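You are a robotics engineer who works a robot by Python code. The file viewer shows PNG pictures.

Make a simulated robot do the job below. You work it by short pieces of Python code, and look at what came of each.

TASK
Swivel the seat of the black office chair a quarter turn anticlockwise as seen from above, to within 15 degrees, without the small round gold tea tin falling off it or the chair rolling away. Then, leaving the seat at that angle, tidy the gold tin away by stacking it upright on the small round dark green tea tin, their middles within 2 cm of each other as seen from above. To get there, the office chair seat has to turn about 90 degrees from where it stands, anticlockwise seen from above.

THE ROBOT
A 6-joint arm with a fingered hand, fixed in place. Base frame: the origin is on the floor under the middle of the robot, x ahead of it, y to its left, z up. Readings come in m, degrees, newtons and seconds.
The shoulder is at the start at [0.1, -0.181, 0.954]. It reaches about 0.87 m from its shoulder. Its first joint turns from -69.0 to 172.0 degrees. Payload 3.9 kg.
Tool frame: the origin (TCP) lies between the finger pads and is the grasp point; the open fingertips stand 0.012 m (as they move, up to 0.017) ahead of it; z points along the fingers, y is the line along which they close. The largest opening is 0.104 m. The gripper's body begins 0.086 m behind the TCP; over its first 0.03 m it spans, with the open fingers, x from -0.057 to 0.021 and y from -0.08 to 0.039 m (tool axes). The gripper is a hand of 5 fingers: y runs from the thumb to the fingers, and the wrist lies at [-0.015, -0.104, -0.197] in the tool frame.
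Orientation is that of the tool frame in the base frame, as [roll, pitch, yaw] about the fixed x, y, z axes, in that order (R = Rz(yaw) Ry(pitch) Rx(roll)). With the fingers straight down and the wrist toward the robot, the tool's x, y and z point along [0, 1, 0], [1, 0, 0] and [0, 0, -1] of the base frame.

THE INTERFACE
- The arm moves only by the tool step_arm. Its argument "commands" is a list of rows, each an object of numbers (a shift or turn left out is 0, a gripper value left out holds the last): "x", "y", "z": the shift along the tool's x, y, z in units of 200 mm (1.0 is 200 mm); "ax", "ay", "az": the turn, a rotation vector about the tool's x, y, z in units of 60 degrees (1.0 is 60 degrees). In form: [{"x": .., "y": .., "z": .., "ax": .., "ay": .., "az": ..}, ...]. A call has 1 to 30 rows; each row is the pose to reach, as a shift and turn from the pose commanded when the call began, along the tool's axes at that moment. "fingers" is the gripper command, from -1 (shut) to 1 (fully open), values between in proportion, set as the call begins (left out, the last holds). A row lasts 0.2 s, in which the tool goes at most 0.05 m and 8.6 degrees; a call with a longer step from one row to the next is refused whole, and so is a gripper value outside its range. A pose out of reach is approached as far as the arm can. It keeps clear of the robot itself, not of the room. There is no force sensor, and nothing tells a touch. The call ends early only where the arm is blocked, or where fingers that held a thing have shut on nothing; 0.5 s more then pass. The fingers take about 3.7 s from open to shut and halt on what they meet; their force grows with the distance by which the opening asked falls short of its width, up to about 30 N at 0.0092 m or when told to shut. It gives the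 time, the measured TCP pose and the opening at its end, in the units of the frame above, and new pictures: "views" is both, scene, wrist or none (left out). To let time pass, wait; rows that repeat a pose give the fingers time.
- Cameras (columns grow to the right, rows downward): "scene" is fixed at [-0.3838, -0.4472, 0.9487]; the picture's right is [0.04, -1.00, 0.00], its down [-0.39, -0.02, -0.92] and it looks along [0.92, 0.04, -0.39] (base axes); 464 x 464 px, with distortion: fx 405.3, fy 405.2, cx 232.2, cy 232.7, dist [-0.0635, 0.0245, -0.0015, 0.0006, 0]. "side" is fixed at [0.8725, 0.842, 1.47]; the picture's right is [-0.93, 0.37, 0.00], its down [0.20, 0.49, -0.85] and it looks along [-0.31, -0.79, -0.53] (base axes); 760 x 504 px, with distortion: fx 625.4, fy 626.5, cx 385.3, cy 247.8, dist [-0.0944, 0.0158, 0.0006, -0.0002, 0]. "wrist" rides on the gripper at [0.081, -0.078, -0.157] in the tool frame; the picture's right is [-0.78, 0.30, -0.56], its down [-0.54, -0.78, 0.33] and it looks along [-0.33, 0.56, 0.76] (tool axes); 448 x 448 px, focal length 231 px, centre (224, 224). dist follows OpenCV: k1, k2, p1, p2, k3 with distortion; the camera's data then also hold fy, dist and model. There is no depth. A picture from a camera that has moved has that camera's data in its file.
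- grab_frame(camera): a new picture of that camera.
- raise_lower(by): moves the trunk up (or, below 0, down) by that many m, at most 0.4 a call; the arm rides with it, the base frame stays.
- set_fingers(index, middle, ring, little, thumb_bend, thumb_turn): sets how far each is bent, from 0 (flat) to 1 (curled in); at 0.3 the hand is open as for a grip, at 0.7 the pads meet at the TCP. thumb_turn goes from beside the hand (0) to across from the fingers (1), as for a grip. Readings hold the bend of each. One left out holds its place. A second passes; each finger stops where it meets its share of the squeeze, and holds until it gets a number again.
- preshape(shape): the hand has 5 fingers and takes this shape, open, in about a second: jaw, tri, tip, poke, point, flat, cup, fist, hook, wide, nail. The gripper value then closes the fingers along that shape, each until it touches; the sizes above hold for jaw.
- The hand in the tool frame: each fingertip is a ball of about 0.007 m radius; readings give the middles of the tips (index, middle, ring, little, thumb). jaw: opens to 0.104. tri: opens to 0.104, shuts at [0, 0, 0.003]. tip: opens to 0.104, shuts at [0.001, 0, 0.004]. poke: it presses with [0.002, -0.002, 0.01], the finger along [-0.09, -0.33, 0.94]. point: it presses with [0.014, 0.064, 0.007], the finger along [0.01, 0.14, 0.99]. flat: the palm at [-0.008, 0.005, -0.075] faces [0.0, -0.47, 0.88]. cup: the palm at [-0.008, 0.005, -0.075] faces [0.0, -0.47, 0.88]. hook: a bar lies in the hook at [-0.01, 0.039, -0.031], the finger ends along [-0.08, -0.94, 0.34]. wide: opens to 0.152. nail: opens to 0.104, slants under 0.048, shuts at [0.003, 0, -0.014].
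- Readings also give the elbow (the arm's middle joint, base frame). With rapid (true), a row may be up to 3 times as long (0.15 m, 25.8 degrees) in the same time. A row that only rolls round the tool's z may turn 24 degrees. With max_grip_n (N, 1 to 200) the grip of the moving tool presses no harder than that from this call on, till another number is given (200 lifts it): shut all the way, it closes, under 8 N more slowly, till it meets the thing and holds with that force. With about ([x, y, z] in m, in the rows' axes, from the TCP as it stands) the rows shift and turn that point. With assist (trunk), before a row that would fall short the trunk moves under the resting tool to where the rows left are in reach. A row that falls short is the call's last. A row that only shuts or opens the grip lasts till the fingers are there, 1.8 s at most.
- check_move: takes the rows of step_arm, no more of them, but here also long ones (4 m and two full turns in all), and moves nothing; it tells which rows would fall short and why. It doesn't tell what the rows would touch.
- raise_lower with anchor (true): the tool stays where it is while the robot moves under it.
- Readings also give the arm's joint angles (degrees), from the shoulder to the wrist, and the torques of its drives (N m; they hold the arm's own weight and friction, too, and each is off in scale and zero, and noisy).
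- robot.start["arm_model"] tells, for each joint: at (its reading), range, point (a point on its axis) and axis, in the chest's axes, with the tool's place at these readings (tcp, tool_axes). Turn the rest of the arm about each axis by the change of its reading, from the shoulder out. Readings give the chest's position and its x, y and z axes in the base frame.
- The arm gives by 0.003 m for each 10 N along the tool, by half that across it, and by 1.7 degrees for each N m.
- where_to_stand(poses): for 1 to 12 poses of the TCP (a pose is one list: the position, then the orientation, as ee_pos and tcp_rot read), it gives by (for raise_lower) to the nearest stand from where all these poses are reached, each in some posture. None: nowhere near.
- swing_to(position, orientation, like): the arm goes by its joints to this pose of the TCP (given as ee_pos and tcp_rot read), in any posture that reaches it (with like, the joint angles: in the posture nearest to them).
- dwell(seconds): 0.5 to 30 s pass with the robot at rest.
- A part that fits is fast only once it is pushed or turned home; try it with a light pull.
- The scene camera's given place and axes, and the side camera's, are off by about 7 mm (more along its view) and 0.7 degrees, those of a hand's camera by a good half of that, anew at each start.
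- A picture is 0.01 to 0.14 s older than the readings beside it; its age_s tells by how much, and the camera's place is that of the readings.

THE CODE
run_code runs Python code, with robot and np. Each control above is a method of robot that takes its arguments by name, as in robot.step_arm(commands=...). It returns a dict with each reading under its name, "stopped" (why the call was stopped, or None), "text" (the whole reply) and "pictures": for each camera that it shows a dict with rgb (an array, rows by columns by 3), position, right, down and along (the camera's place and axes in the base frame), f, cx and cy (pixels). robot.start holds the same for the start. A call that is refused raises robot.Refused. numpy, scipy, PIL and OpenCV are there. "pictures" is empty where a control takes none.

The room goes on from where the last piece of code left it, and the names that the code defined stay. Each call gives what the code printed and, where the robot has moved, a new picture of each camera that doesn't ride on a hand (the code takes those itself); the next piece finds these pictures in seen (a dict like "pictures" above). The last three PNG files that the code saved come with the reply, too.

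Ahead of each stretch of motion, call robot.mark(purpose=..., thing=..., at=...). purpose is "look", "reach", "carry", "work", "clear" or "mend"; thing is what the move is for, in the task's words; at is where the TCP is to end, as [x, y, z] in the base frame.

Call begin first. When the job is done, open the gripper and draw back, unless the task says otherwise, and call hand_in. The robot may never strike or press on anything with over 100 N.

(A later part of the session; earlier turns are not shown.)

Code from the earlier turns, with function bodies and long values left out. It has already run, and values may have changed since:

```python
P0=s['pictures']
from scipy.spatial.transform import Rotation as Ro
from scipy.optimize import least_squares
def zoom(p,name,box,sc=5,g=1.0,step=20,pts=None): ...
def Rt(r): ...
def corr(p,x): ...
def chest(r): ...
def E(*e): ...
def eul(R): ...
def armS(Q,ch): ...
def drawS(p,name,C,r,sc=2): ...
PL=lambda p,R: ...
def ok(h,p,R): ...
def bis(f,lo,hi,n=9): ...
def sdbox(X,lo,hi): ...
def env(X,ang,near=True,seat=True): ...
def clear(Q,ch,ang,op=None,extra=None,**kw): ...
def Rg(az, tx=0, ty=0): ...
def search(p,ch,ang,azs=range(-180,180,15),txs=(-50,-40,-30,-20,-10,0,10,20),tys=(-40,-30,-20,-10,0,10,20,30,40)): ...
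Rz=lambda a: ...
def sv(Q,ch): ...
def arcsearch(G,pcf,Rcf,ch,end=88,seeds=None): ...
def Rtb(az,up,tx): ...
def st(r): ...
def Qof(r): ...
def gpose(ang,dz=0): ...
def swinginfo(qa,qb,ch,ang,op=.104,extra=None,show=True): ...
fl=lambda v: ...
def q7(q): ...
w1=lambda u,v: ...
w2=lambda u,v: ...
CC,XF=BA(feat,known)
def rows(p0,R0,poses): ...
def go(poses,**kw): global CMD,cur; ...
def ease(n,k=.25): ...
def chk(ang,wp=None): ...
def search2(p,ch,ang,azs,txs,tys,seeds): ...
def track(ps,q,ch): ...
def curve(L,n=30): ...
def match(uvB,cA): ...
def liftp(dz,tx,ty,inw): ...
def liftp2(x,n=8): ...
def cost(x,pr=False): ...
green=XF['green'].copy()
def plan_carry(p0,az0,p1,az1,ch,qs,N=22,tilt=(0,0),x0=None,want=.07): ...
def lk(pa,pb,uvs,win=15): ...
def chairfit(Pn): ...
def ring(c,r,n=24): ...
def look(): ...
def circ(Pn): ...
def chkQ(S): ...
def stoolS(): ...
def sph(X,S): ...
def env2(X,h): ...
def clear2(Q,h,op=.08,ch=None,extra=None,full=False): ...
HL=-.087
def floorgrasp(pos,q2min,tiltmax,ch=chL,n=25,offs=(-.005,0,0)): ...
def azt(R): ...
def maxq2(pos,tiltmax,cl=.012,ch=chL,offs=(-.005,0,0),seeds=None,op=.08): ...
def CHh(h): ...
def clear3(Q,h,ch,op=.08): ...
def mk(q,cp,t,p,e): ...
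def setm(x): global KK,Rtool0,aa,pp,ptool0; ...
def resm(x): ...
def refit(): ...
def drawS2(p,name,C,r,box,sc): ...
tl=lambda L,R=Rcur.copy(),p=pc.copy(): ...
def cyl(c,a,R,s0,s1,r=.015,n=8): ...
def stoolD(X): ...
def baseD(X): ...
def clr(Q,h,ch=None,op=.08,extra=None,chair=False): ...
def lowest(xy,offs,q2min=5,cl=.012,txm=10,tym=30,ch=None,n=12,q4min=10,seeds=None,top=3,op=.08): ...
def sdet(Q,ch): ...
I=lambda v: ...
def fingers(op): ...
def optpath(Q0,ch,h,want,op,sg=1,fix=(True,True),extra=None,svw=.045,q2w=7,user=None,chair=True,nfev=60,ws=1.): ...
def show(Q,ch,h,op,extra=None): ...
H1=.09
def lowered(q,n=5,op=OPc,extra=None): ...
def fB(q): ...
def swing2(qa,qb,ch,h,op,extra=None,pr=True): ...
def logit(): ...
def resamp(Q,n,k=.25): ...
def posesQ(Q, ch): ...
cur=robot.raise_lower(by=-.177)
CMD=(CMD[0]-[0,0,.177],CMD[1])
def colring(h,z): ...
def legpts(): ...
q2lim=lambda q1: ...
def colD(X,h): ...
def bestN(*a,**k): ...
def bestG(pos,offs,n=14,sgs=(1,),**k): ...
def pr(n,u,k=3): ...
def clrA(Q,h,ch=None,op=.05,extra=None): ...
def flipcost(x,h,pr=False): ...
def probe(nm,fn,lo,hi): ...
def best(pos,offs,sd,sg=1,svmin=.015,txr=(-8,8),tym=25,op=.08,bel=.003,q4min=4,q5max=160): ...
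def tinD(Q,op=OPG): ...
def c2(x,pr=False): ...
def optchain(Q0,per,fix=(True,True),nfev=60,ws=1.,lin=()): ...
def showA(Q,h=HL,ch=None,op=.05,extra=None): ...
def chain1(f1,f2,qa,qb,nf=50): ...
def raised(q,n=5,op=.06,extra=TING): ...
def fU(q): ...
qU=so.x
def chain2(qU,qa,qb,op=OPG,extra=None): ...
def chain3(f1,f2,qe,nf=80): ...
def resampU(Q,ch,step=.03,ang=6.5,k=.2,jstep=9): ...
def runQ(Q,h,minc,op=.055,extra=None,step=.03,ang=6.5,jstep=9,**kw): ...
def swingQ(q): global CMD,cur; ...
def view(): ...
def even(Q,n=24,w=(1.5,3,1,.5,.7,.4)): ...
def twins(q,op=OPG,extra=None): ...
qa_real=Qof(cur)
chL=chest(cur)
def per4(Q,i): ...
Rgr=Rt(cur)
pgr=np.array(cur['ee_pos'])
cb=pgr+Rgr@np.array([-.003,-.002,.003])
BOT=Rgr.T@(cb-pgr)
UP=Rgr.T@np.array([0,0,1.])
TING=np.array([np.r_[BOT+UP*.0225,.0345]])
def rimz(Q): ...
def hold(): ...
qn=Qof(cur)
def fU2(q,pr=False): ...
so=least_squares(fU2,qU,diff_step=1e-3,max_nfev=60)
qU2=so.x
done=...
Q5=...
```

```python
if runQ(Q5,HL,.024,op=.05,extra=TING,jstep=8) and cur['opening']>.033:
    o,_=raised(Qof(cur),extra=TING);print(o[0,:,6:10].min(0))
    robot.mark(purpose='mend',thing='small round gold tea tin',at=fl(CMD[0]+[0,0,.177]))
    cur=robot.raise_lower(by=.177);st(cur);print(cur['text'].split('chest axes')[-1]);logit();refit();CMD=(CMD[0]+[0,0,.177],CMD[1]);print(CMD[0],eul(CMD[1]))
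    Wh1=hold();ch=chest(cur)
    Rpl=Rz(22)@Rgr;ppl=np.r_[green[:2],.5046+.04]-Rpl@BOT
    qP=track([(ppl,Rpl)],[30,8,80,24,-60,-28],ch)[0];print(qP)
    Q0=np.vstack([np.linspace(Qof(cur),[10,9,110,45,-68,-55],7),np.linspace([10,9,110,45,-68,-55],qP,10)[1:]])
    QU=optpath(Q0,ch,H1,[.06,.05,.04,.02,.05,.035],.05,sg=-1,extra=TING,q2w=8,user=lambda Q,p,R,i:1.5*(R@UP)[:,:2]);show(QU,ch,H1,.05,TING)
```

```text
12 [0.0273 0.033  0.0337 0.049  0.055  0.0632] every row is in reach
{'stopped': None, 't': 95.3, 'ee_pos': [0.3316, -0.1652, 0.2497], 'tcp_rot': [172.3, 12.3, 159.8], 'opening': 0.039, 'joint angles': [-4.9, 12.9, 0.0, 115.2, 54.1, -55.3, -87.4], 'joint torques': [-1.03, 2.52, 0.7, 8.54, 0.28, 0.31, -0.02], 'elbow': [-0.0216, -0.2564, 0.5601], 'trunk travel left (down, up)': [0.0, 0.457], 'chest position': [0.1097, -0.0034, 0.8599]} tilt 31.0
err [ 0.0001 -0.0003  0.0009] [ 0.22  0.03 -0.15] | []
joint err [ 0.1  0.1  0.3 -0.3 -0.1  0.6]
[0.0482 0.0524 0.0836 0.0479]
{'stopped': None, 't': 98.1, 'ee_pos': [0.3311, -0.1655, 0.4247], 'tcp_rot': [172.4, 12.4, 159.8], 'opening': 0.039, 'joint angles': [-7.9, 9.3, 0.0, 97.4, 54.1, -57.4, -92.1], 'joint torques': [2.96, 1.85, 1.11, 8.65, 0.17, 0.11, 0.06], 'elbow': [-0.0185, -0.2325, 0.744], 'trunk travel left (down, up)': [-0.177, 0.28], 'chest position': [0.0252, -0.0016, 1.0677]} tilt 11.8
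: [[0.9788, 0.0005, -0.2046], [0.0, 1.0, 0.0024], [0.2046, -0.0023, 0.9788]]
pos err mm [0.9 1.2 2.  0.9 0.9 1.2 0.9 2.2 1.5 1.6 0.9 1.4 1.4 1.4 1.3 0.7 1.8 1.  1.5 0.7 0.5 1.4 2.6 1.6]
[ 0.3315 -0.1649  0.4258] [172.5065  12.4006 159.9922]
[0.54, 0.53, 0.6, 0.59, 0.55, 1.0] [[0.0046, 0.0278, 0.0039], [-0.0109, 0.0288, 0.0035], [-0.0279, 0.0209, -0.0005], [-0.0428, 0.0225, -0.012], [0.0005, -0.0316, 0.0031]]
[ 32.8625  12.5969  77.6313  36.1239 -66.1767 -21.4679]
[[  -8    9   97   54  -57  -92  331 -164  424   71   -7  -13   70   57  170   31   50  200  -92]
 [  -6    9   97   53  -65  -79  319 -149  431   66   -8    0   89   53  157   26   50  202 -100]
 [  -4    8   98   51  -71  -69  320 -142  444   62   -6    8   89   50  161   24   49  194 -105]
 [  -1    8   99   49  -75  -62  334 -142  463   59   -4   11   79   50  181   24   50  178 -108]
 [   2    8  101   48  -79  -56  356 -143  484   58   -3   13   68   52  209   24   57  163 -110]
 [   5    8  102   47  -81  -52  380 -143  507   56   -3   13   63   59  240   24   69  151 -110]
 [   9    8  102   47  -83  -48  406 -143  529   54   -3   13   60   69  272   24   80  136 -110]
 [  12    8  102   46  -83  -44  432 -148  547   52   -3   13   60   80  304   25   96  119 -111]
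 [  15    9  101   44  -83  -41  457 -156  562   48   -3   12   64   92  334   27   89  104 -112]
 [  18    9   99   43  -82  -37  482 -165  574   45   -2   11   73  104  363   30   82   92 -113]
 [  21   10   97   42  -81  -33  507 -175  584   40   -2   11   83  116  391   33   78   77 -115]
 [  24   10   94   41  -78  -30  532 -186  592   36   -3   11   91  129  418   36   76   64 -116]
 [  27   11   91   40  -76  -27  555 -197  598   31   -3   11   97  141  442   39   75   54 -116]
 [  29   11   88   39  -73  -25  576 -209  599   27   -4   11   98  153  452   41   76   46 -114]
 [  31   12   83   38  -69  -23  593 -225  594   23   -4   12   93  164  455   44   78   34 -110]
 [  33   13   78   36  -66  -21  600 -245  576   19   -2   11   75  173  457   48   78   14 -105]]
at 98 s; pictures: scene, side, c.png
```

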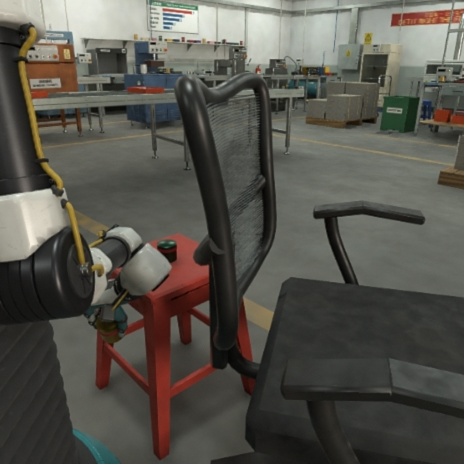

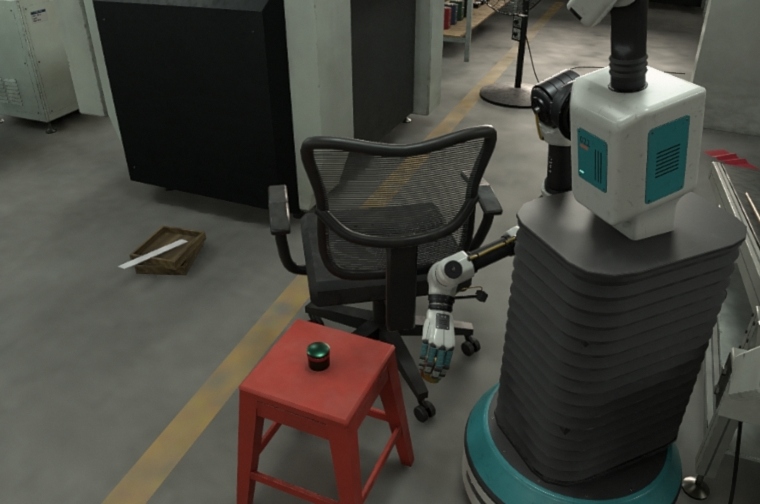

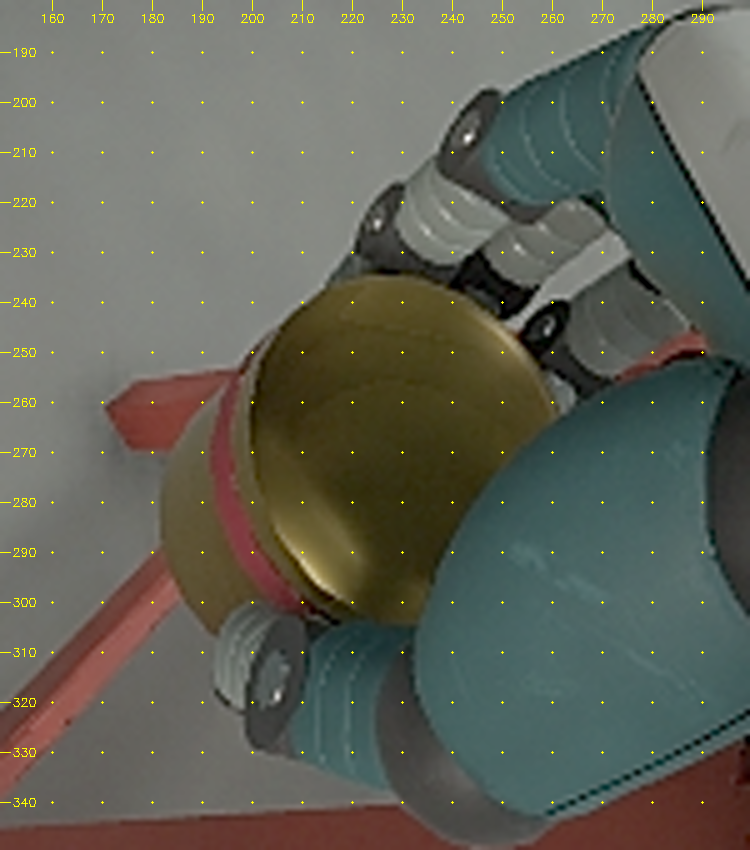

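```python
def tinmodel():
    p=np.array(cur['ee_pos']);R=Rt(cur);L=(np.vstack([ring(cb,.025,16),ring(cb+[0,0,.045],.027,16)])-pgr)@Rgr
    return np.vstack([ring(green,.0265,16),L@R.T+p])
def look2(mod=True):
    W=robot.grab_frame(camera='wrist')['pictures']['wrist'];a_=robot.grab_frame(camera='scene')['pictures']['scene'];b_=robot.grab_frame(camera='side')['pictures']['side'];m=tinmodel() if mod else None
    zoom(corr(W,CC[2]),'c.png',(130,190,300,350),6,.6,10,m);zoom(corr(a_,CC[0]),'a.png',(135,195,200,272),13,.6,10,m);zoom(corr(b_,CC[1]),'b.png',(285,303,350,378),13,.6,10,m);return W,a_,b_
if runQ(QU,H1,.04,op=.05,extra=TING,step=.032):
    print(cur['fingertips']);L20=look2()
```

```text
19 [0.0594 0.0498 0.156  0.049  0.1842 0.383 ] every row is in reach
{'stopped': None, 't': 103.1, 'ee_pos': [0.6007, -0.2455, 0.576], 'tcp_rot': [177.7, -11.2, 109.7], 'opening': 0.0391, 'joint angles': [32.4, 12.8, 0.0, 78.6, 36.3, -66.5, -21.3], 'joint torques': [14.98, 4.61, 0.61, 8.92, -0.14, 0.7, -0.16], 'elbow': [0.2036, -0.2549, 0.7682], 'trunk travel left (down, up)': [-0.177, 0.28], 'chest position': [0.026, -0.0023, 1.0674]} tilt 11.9
err [-0.0001  0.0005 -0.001 ] [ 0.03 -0.13  0.12] | []
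joint err [-0.5  0.2  1.   0.2 -0.3  0.2]
[[0.0046, 0.0278, 0.0039], [-0.0111, 0.0297, 0.0032], [-0.0282, 0.0214, 0.0013], [-0.0428, 0.0225, -0.012], [0.0005, -0.0316, 0.0031]]
at 103 s; pictures: scene, side, c.png, a.png, b.png
```

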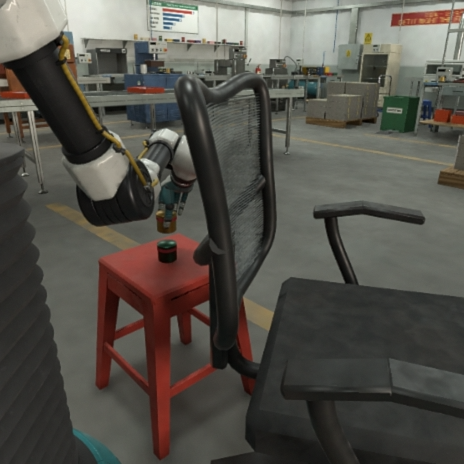

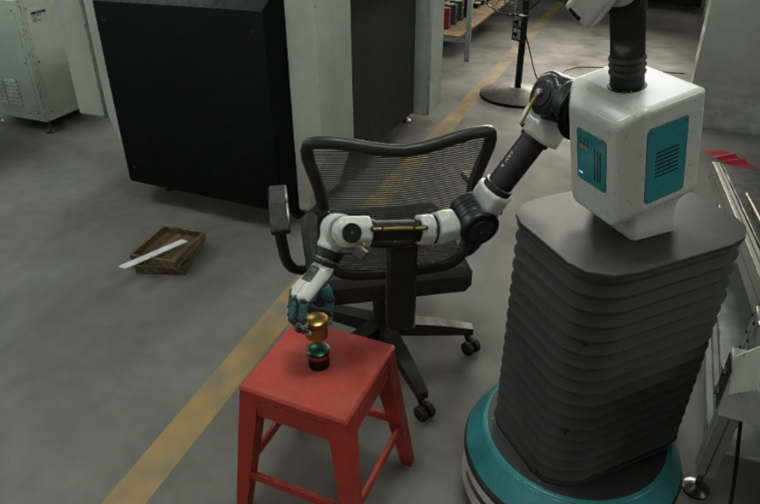

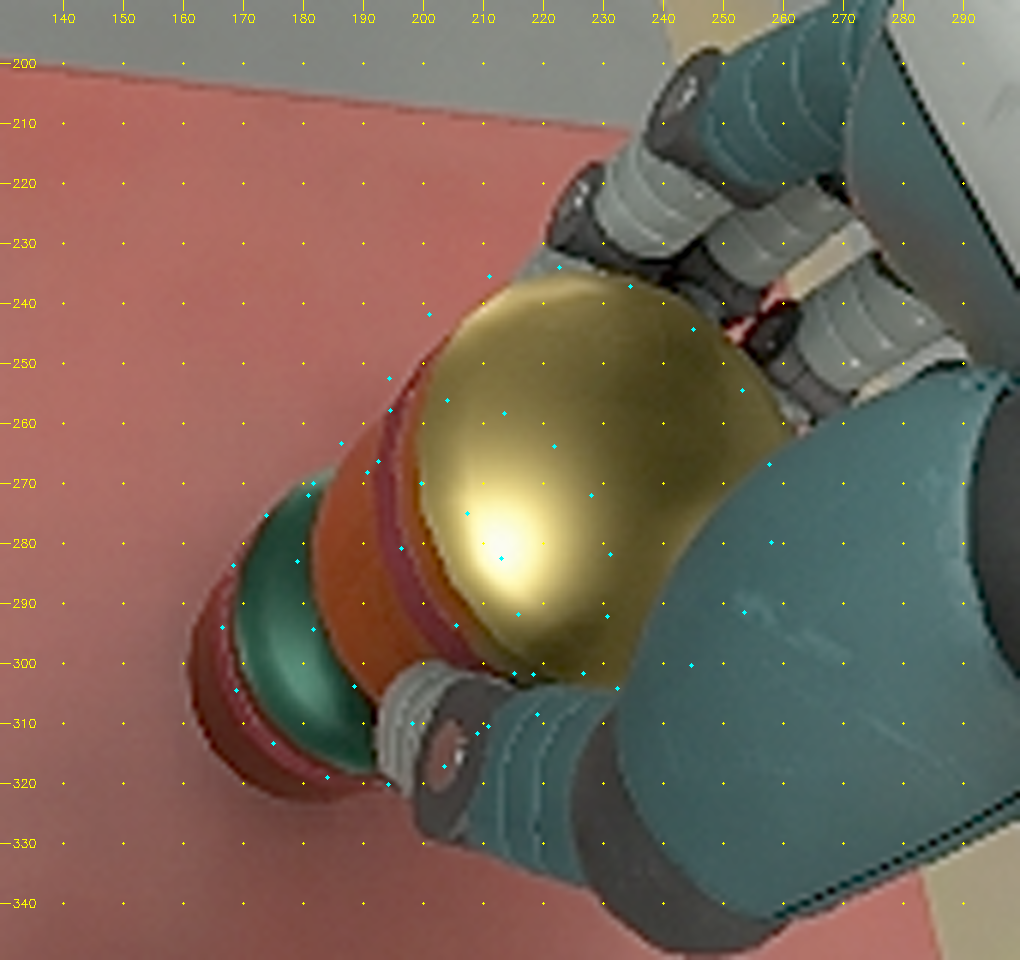

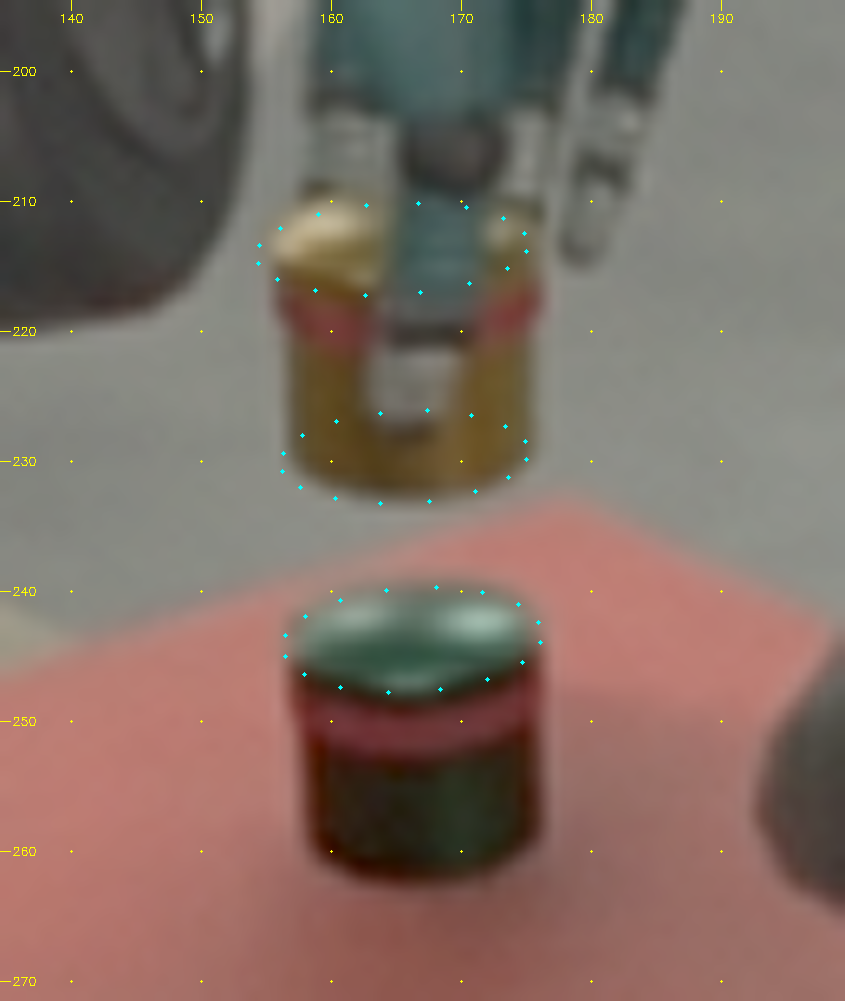

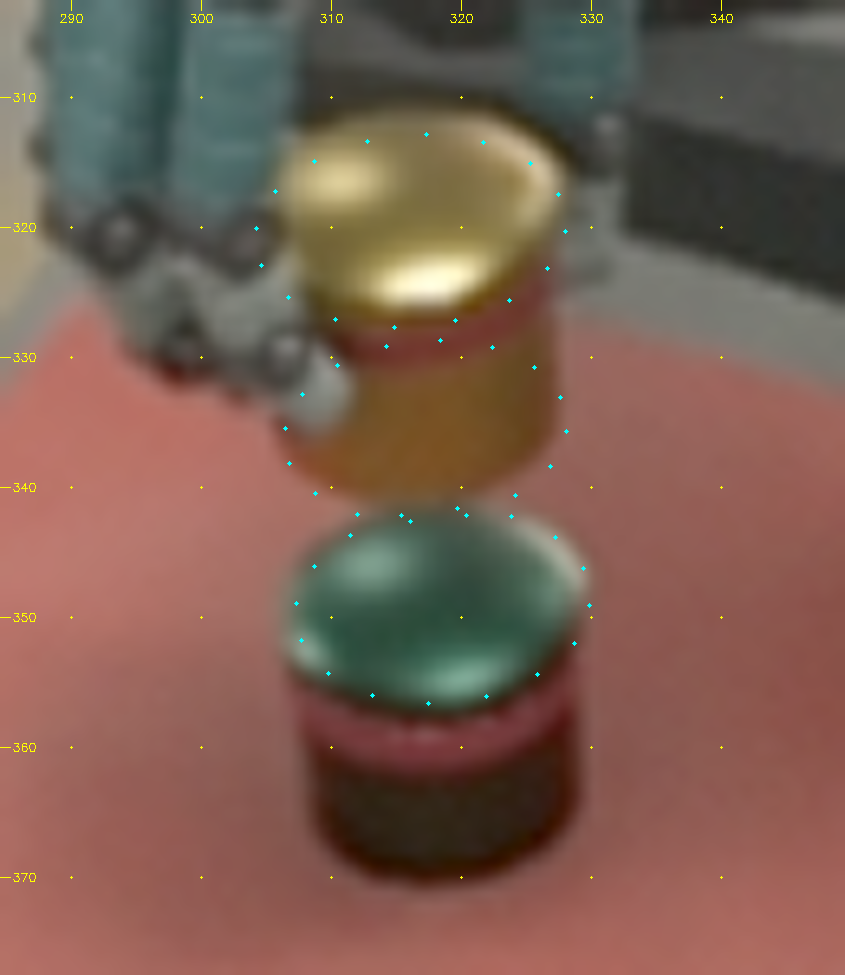

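```python
bot=np.array(cur['ee_pos'])+Rt(cur)@BOT+[.0005,-.002,.001];print(bot,green)
dxy=green[:2]-bot[:2];p0_,R0_=CMD[0].copy(),CMD[1].copy()
Re=Ro.from_euler('x',-1,degrees=True).as_matrix()@R0_;pe=np.r_[p0_[:2]+dxy+((R0_-Re)@BOT)[:2],.5338]
ps=[(np.r_[p0_[:2]+(pe[:2]-p0_[:2])*min(1,t*1.6),p0_[2]+(pe[2]-p0_[2])*t],Ro.from_euler('x',-min(1,t*1.6),degrees=True).as_matrix()@R0_) for t in(.12,.34,.56,.73,.86,.94,1)]
robot.mark(purpose='carry',thing='small round gold tea tin',at=fl(pe))
go(ps);print(cur['fingertips']);L21=look2(False)
```

```text
[ 0.6003 -0.2503  0.5461] [ 0.5991 -0.2479  0.5046]
{'stopped': None, 't': 104.8, 'ee_pos': [0.6008, -0.2435, 0.5399], 'tcp_rot': [177.9, -10.3, 109.5], 'opening': 0.0391, 'joint angles': [33.2, 11.0, 0.0, 71.0, 35.6, -60.8, -25.6], 'joint torques': [10.49, 2.13, 1.15, 4.65, -0.44, 0.32, -0.3], 'elbow': [0.2094, -0.2451, 0.7669], 'trunk travel left (down, up)': [-0.177, 0.28], 'chest position': [0.0248, -0.0021, 1.0682]} tilt 11.8
err [ 0.0011 -0.0005  0.0061] [ 0.12 -0.25 -0.04] | []
[[0.0069, 0.0278, 0.0043], [-0.0114, 0.0287, 0.0027], [-0.0282, 0.0214, 0.0013], [-0.0428, 0.0225, -0.012], [0.0009, -0.0312, 0.0031]]
at 105 s; pictures: scene, side, c.png, a.png, b.png
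```

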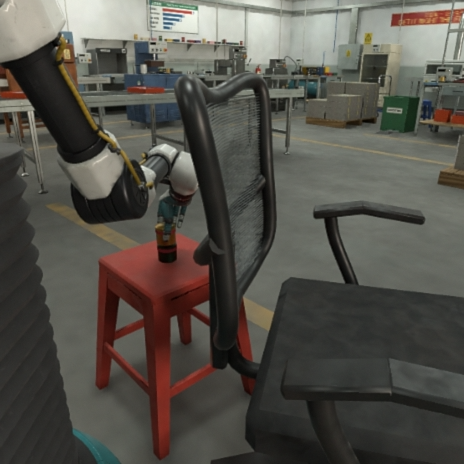

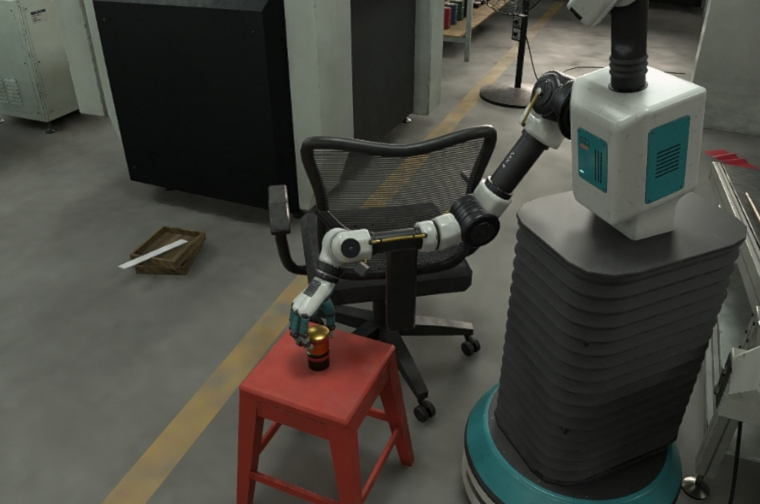

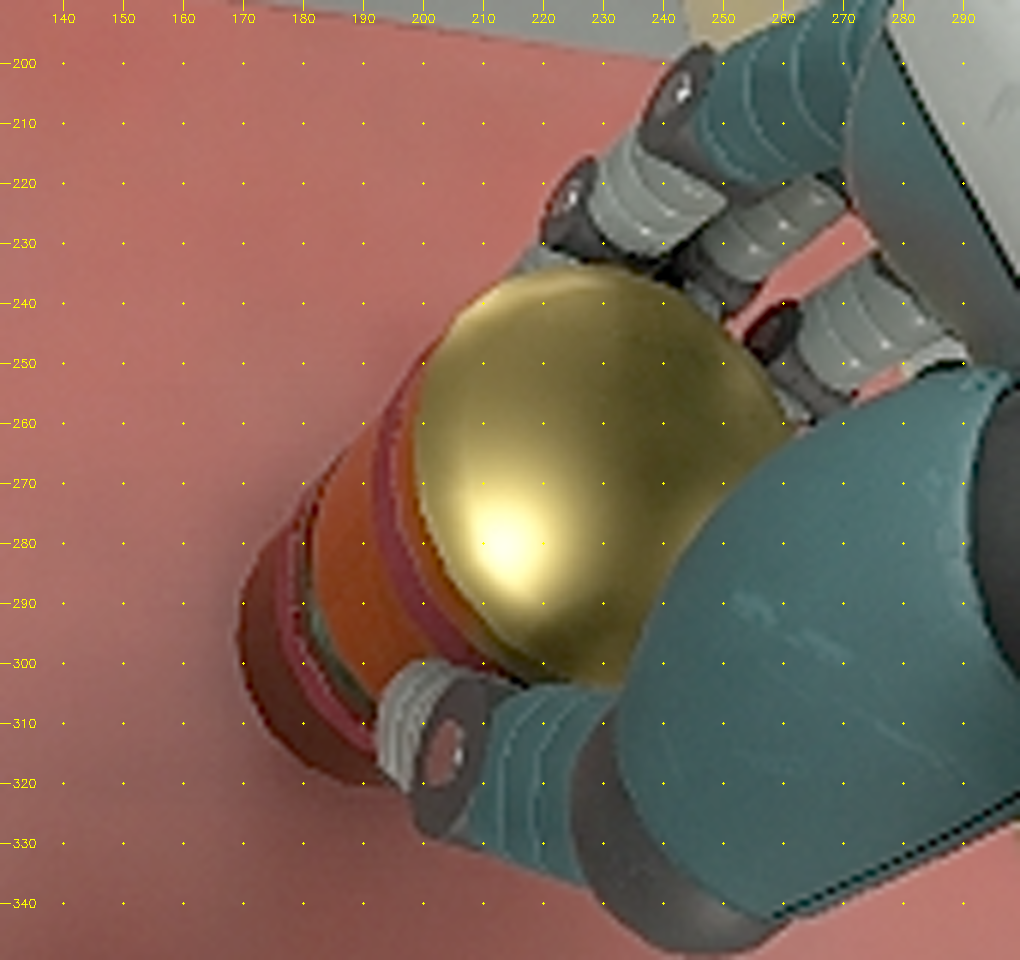

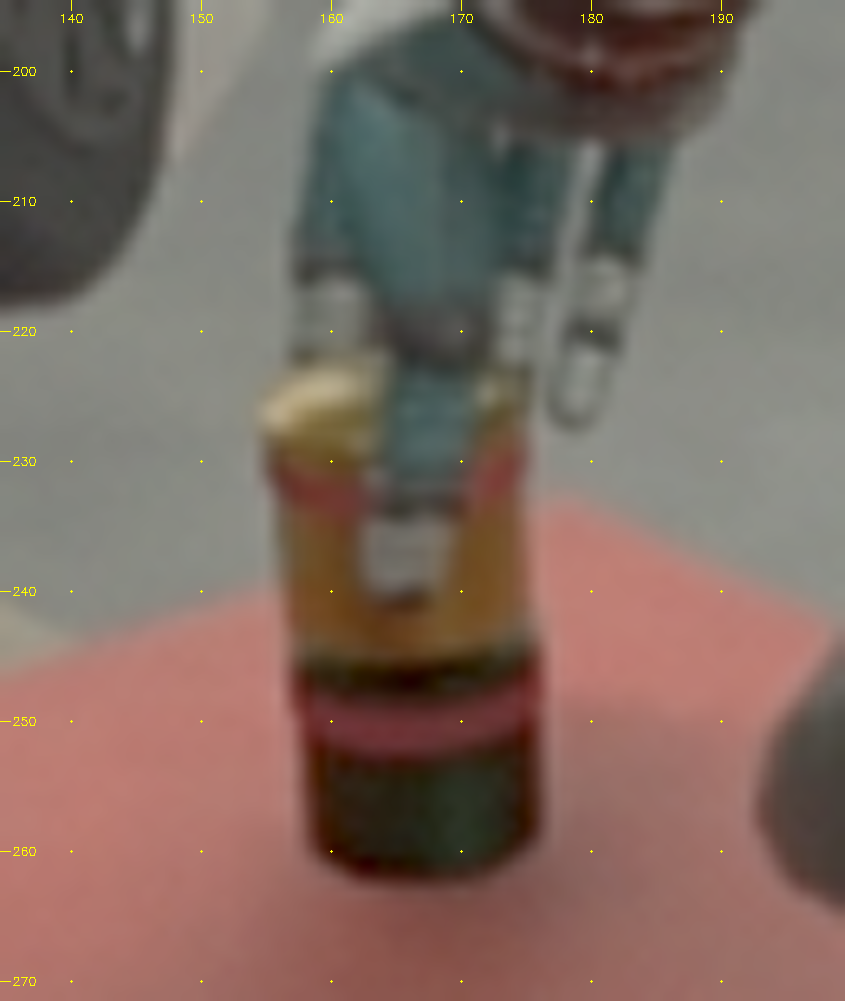

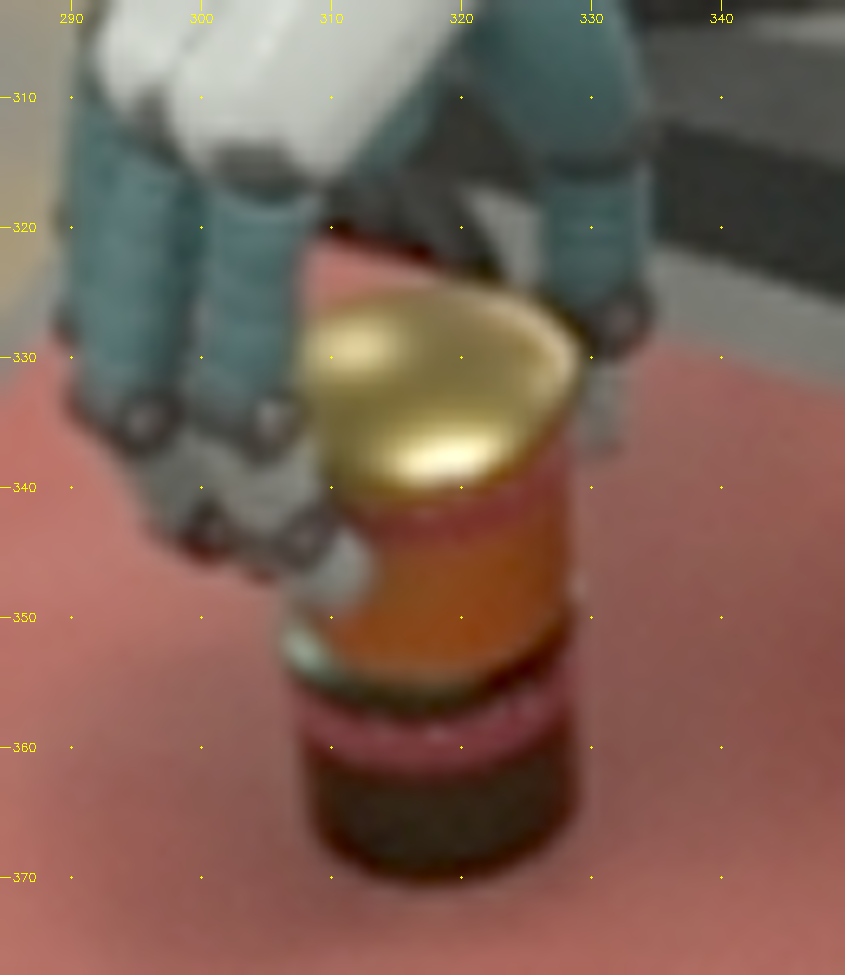

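```python
pr_=CMD[0]+[.0005,0,.004];Rr_=CMD[1]
robot.mark(purpose='clear',thing='small round gold tea tin',at=fl(pr_+[-.02,.02,.13]))
go([(pr_,Rr_)]*7,fingers=.65);print(cur['bend'],cur['fingertips']);L22=look2(False)
```

```text
{'stopped': None, 't': 106.3, 'ee_pos': [0.5995, -0.242, 0.5367], 'tcp_rot': [178.2, -10.3, 109.5], 'opening': 0.0864, 'joint angles': [33.0, 11.0, 0.0, 71.3, 35.6, -61.0, -25.5], 'joint torques': [14.83, 4.02, 1.08, 9.01, -0.22, 0.59, -0.05], 'elbow': [0.2092, -0.2469, 0.7696], 'trunk travel left (down, up)': [-0.177, 0.28], 'chest position': [0.027, -0.0027, 1.0675]} tilt 11.9
err [-0.0007  0.001  -0.0011] [0.02 0.03 0.01] | []
[0.37, 0.37, 0.37, 0.37, 0.37, 0.98] [[0.007, 0.0499, 0.0044], [-0.0104, 0.0499, 0.0043], [-0.028, 0.0502, 0.0], [-0.043, 0.0505, -0.016], [0.0009, -0.0499, 0.0035]]
at 106 s; pictures: scene, side, c.png, a.png, b.png
```

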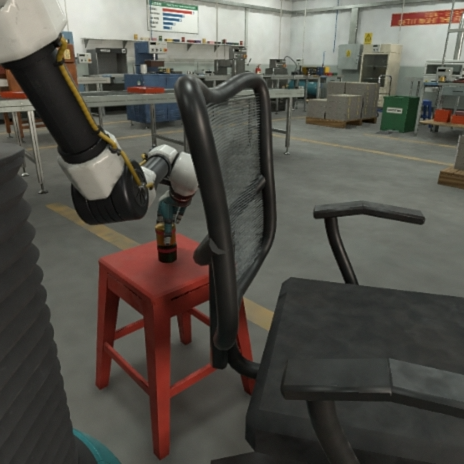

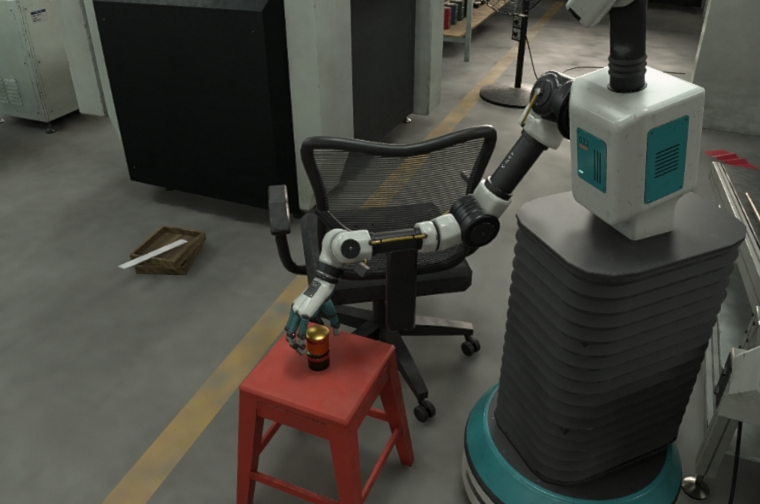

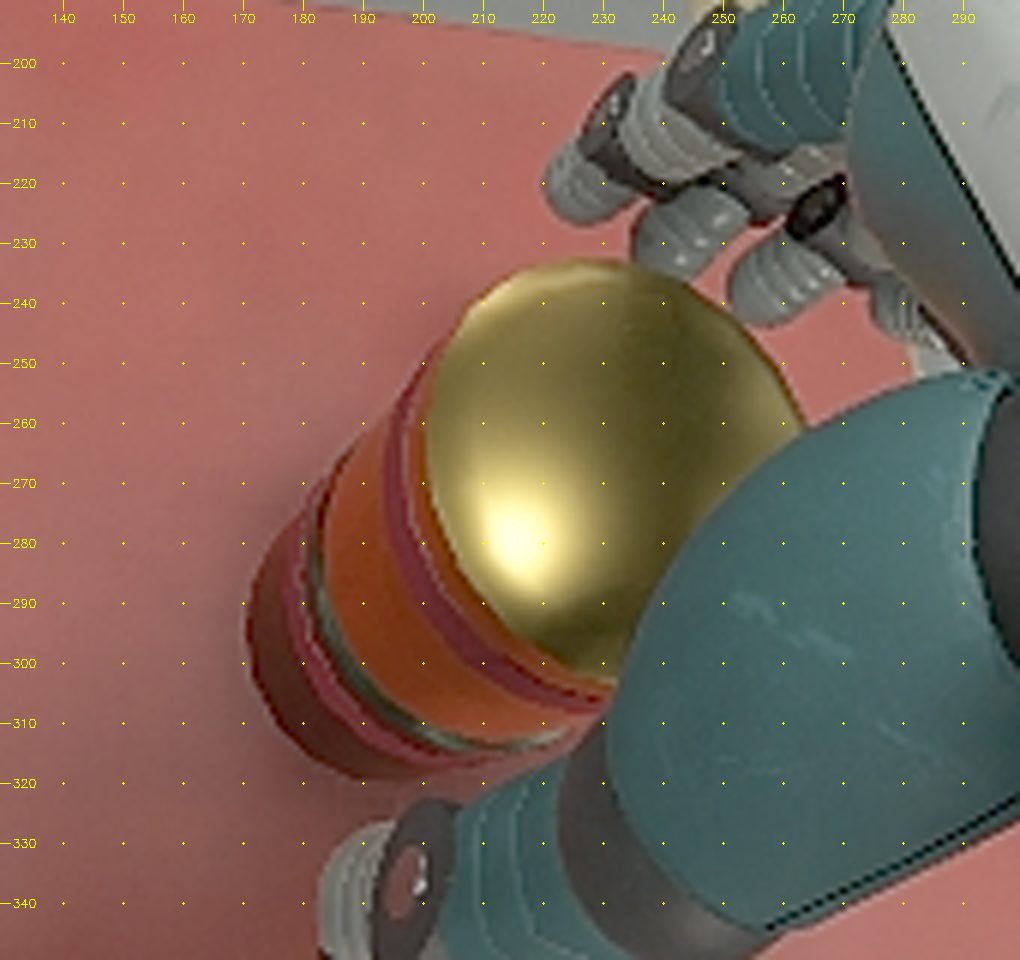

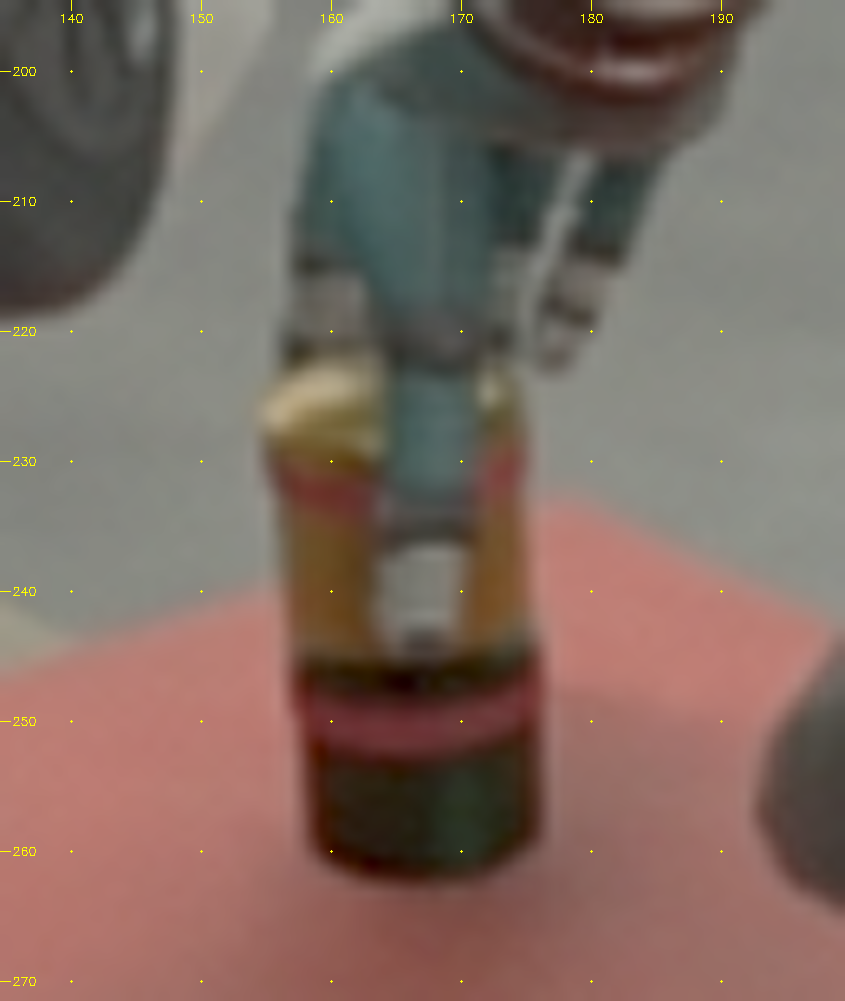

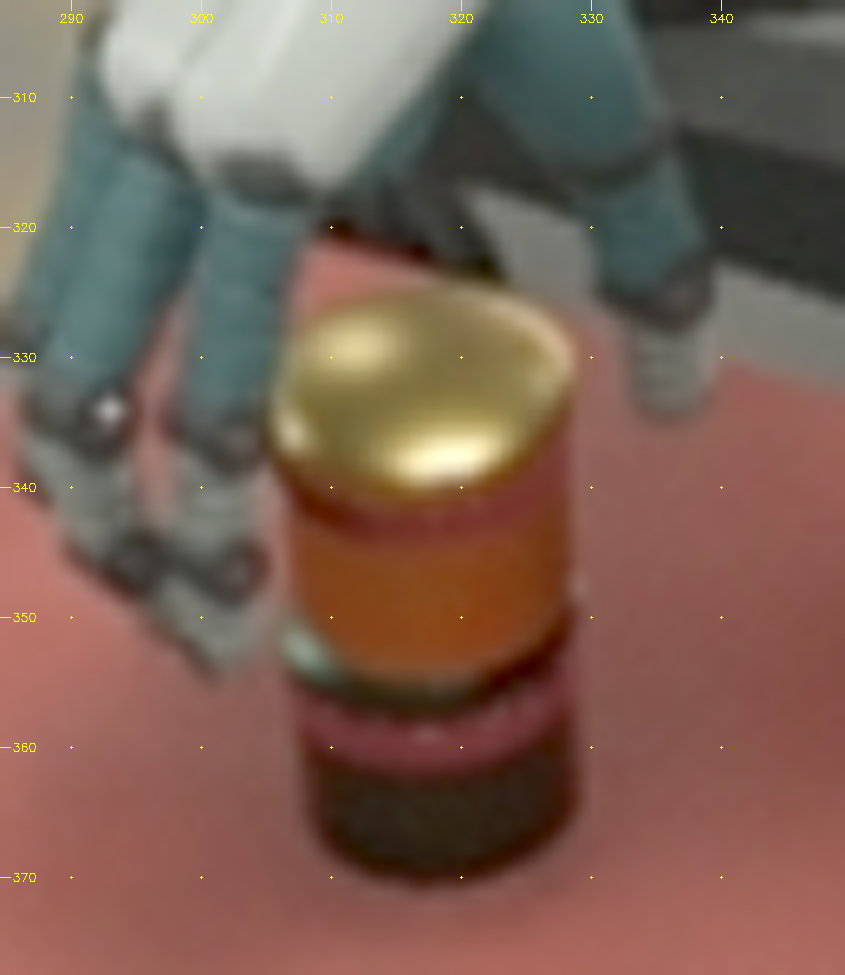

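```python
p0_=CMD[0].copy();ps=[(p0_+np.array([0,.03*t**3,.15*t]),CMD[1]) for t in ease(8,.3)]
Q=track(ps,Qof(cur),chest(cur));c=clr(Q,H1,chest(cur),.1,None,True)[0].min(0);cm=robot.check_move(commands=rows(*CMD,ps))['text'].split('\n')[0];print(c,cm)
if cm.startswith('every') and c[4]>.05:
    robot.mark(purpose='clear',thing='small round gold tea tin',at=fl(ps[-1][0]))
    go(ps,fingers=1);L23=look2(False)
    Pn={'scene':L23[1],'side':L23[2]};chairfit(Pn)
    u=np.array([(393,345),(346,421),(240,387),(411,463),(318,366)],float);print('stool/green px shift',lk(P0['side'],Pn['side'],u,11)-u)
    zoom(corr(L23[0],CC[2]),'c.png',(110,220,260,370),6,.6,10,np.vstack([ring(green,.0265,16),ring(green+[0,0,.049],.027,16)]))
```

```text
[0.0716 0.1637 0.4513 0.0408 0.0774 0.0328] every row is in reach
{'stopped': None, 't': 108.3, 'ee_pos': [0.6, -0.2121, 0.6865], 'tcp_rot': [178.1, -10.3, 109.4], 'opening': 0.0977, 'joint angles': [35.0, 9.6, 0.0, 96.1, 29.5, -83.7, -10.6], 'joint torques': [14.34, 2.34, 0.62, 8.53, -0.28, 0.61, 0.0], 'elbow': [0.2231, -0.2379, 0.7735], 'trunk travel left (down, up)': [-0.177, 0.28], 'chest position': [0.027, -0.0025, 1.0675]} tilt 11.9
err [-0.0002  0.0009 -0.0013] [ 0.05 -0.06 -0.11] | []
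seat [84.971   0.2591 -0.7006] [  0.4  -0.1  -0.2   0.1   0.8 -19.4  -0.1  -0.1  -0.1   0.1  -0.   -0.6  -0.   -0.   -0.1  -0.    0.1   0.5]
base shift [array([ 0.0023, -0.0105]), array([ 0.0034, -0.0104]), array([ 0.0031, -0.0115]), array([ 0.0029, -0.0107]), array([-0.0592, -0.2486])]
stool/green px shift [[-0.1679  0.0859]
 [ 0.0423 -0.2936]
 [ 0.0879 -0.0418]
 [ 0.36    0.3464]
 [-0.1865  0.1704]]
at 108 s; pictures: scene, side, a.png, b.png, c.png
```

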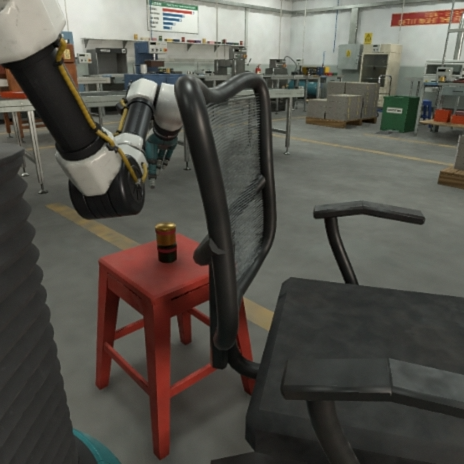

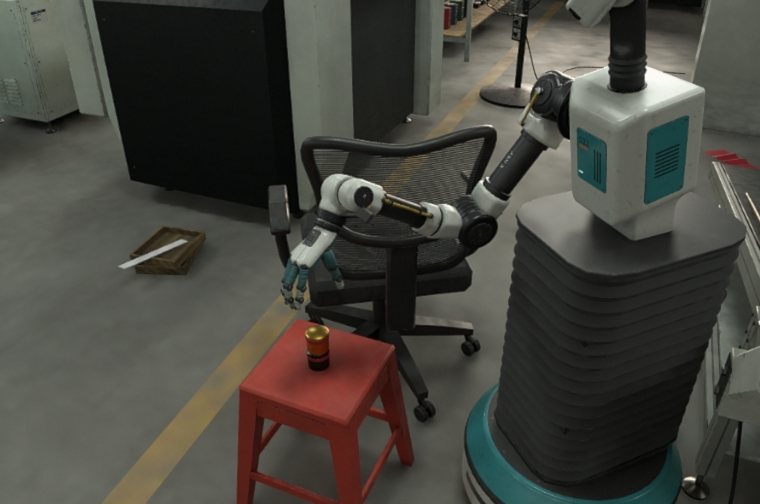

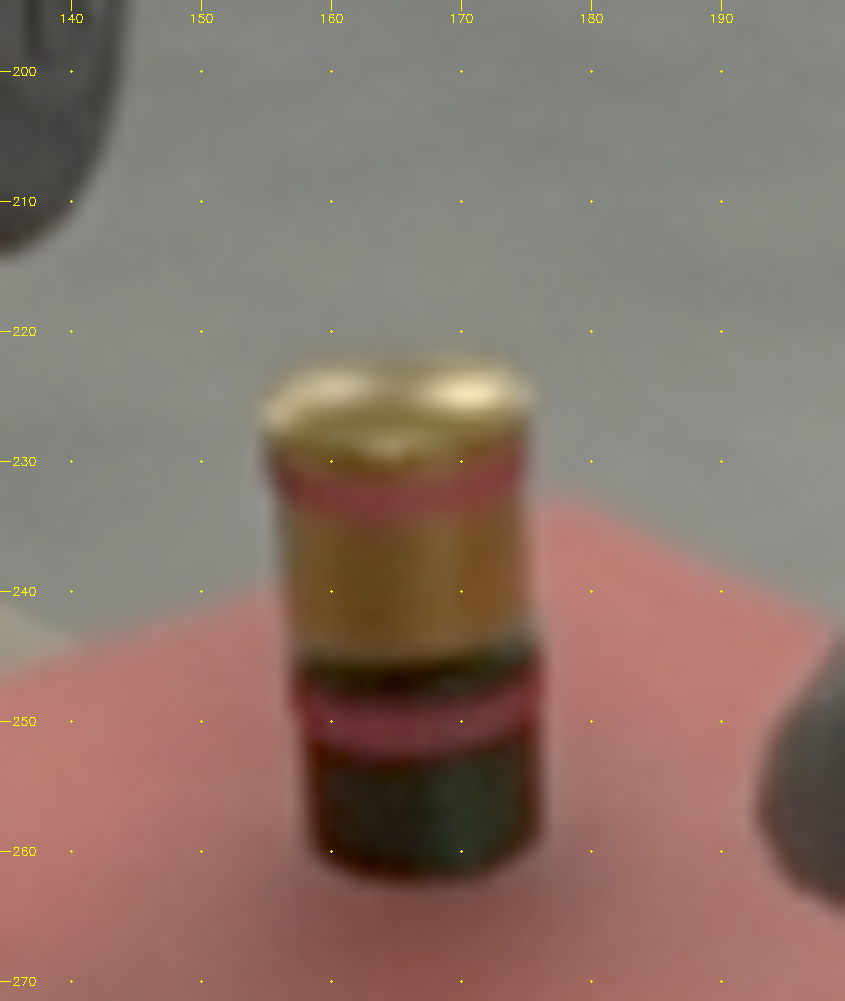

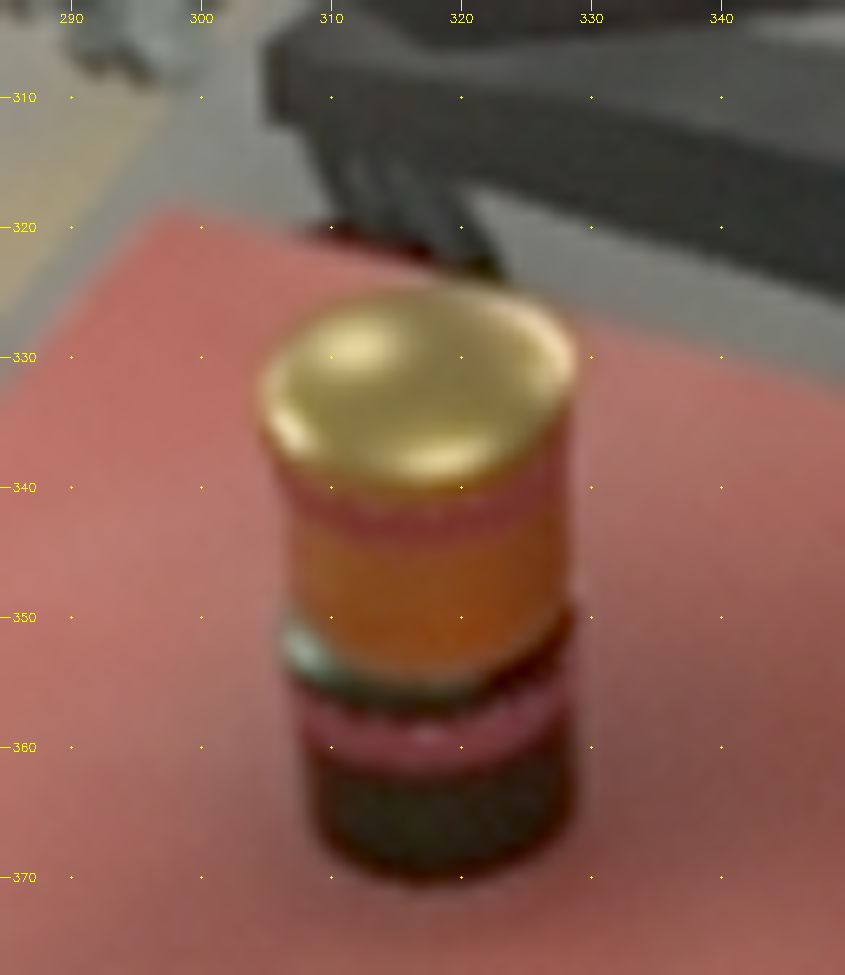

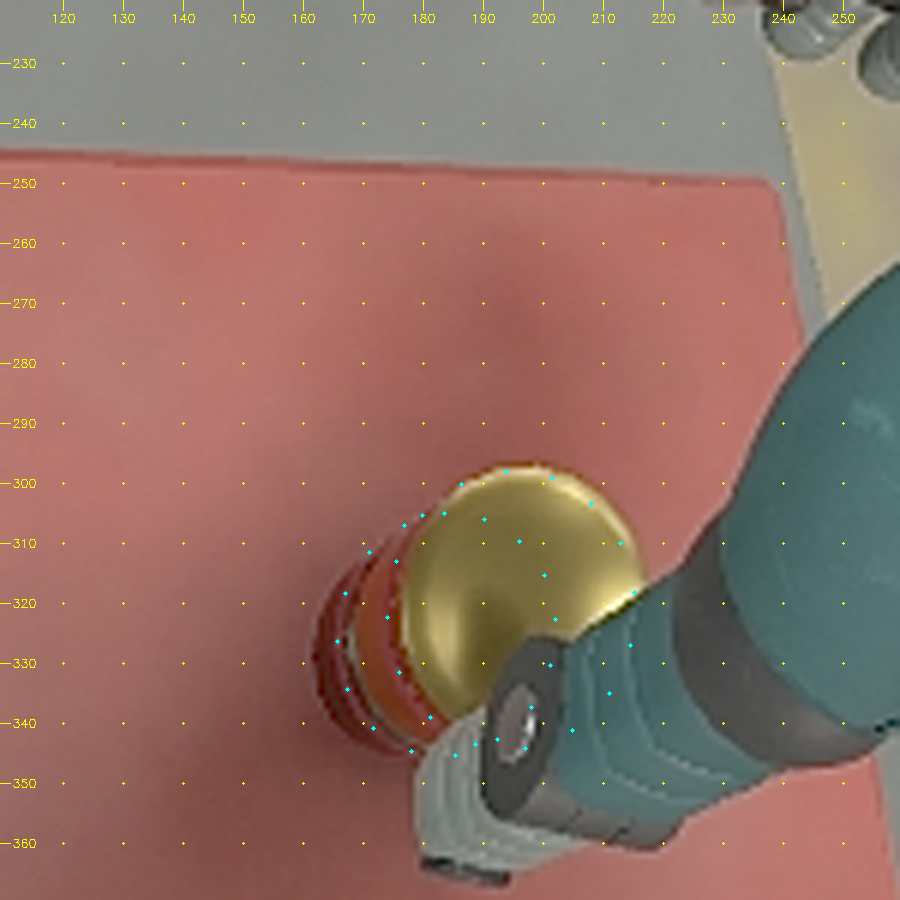

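Request:
hand_in()

```text
Handed in.
```

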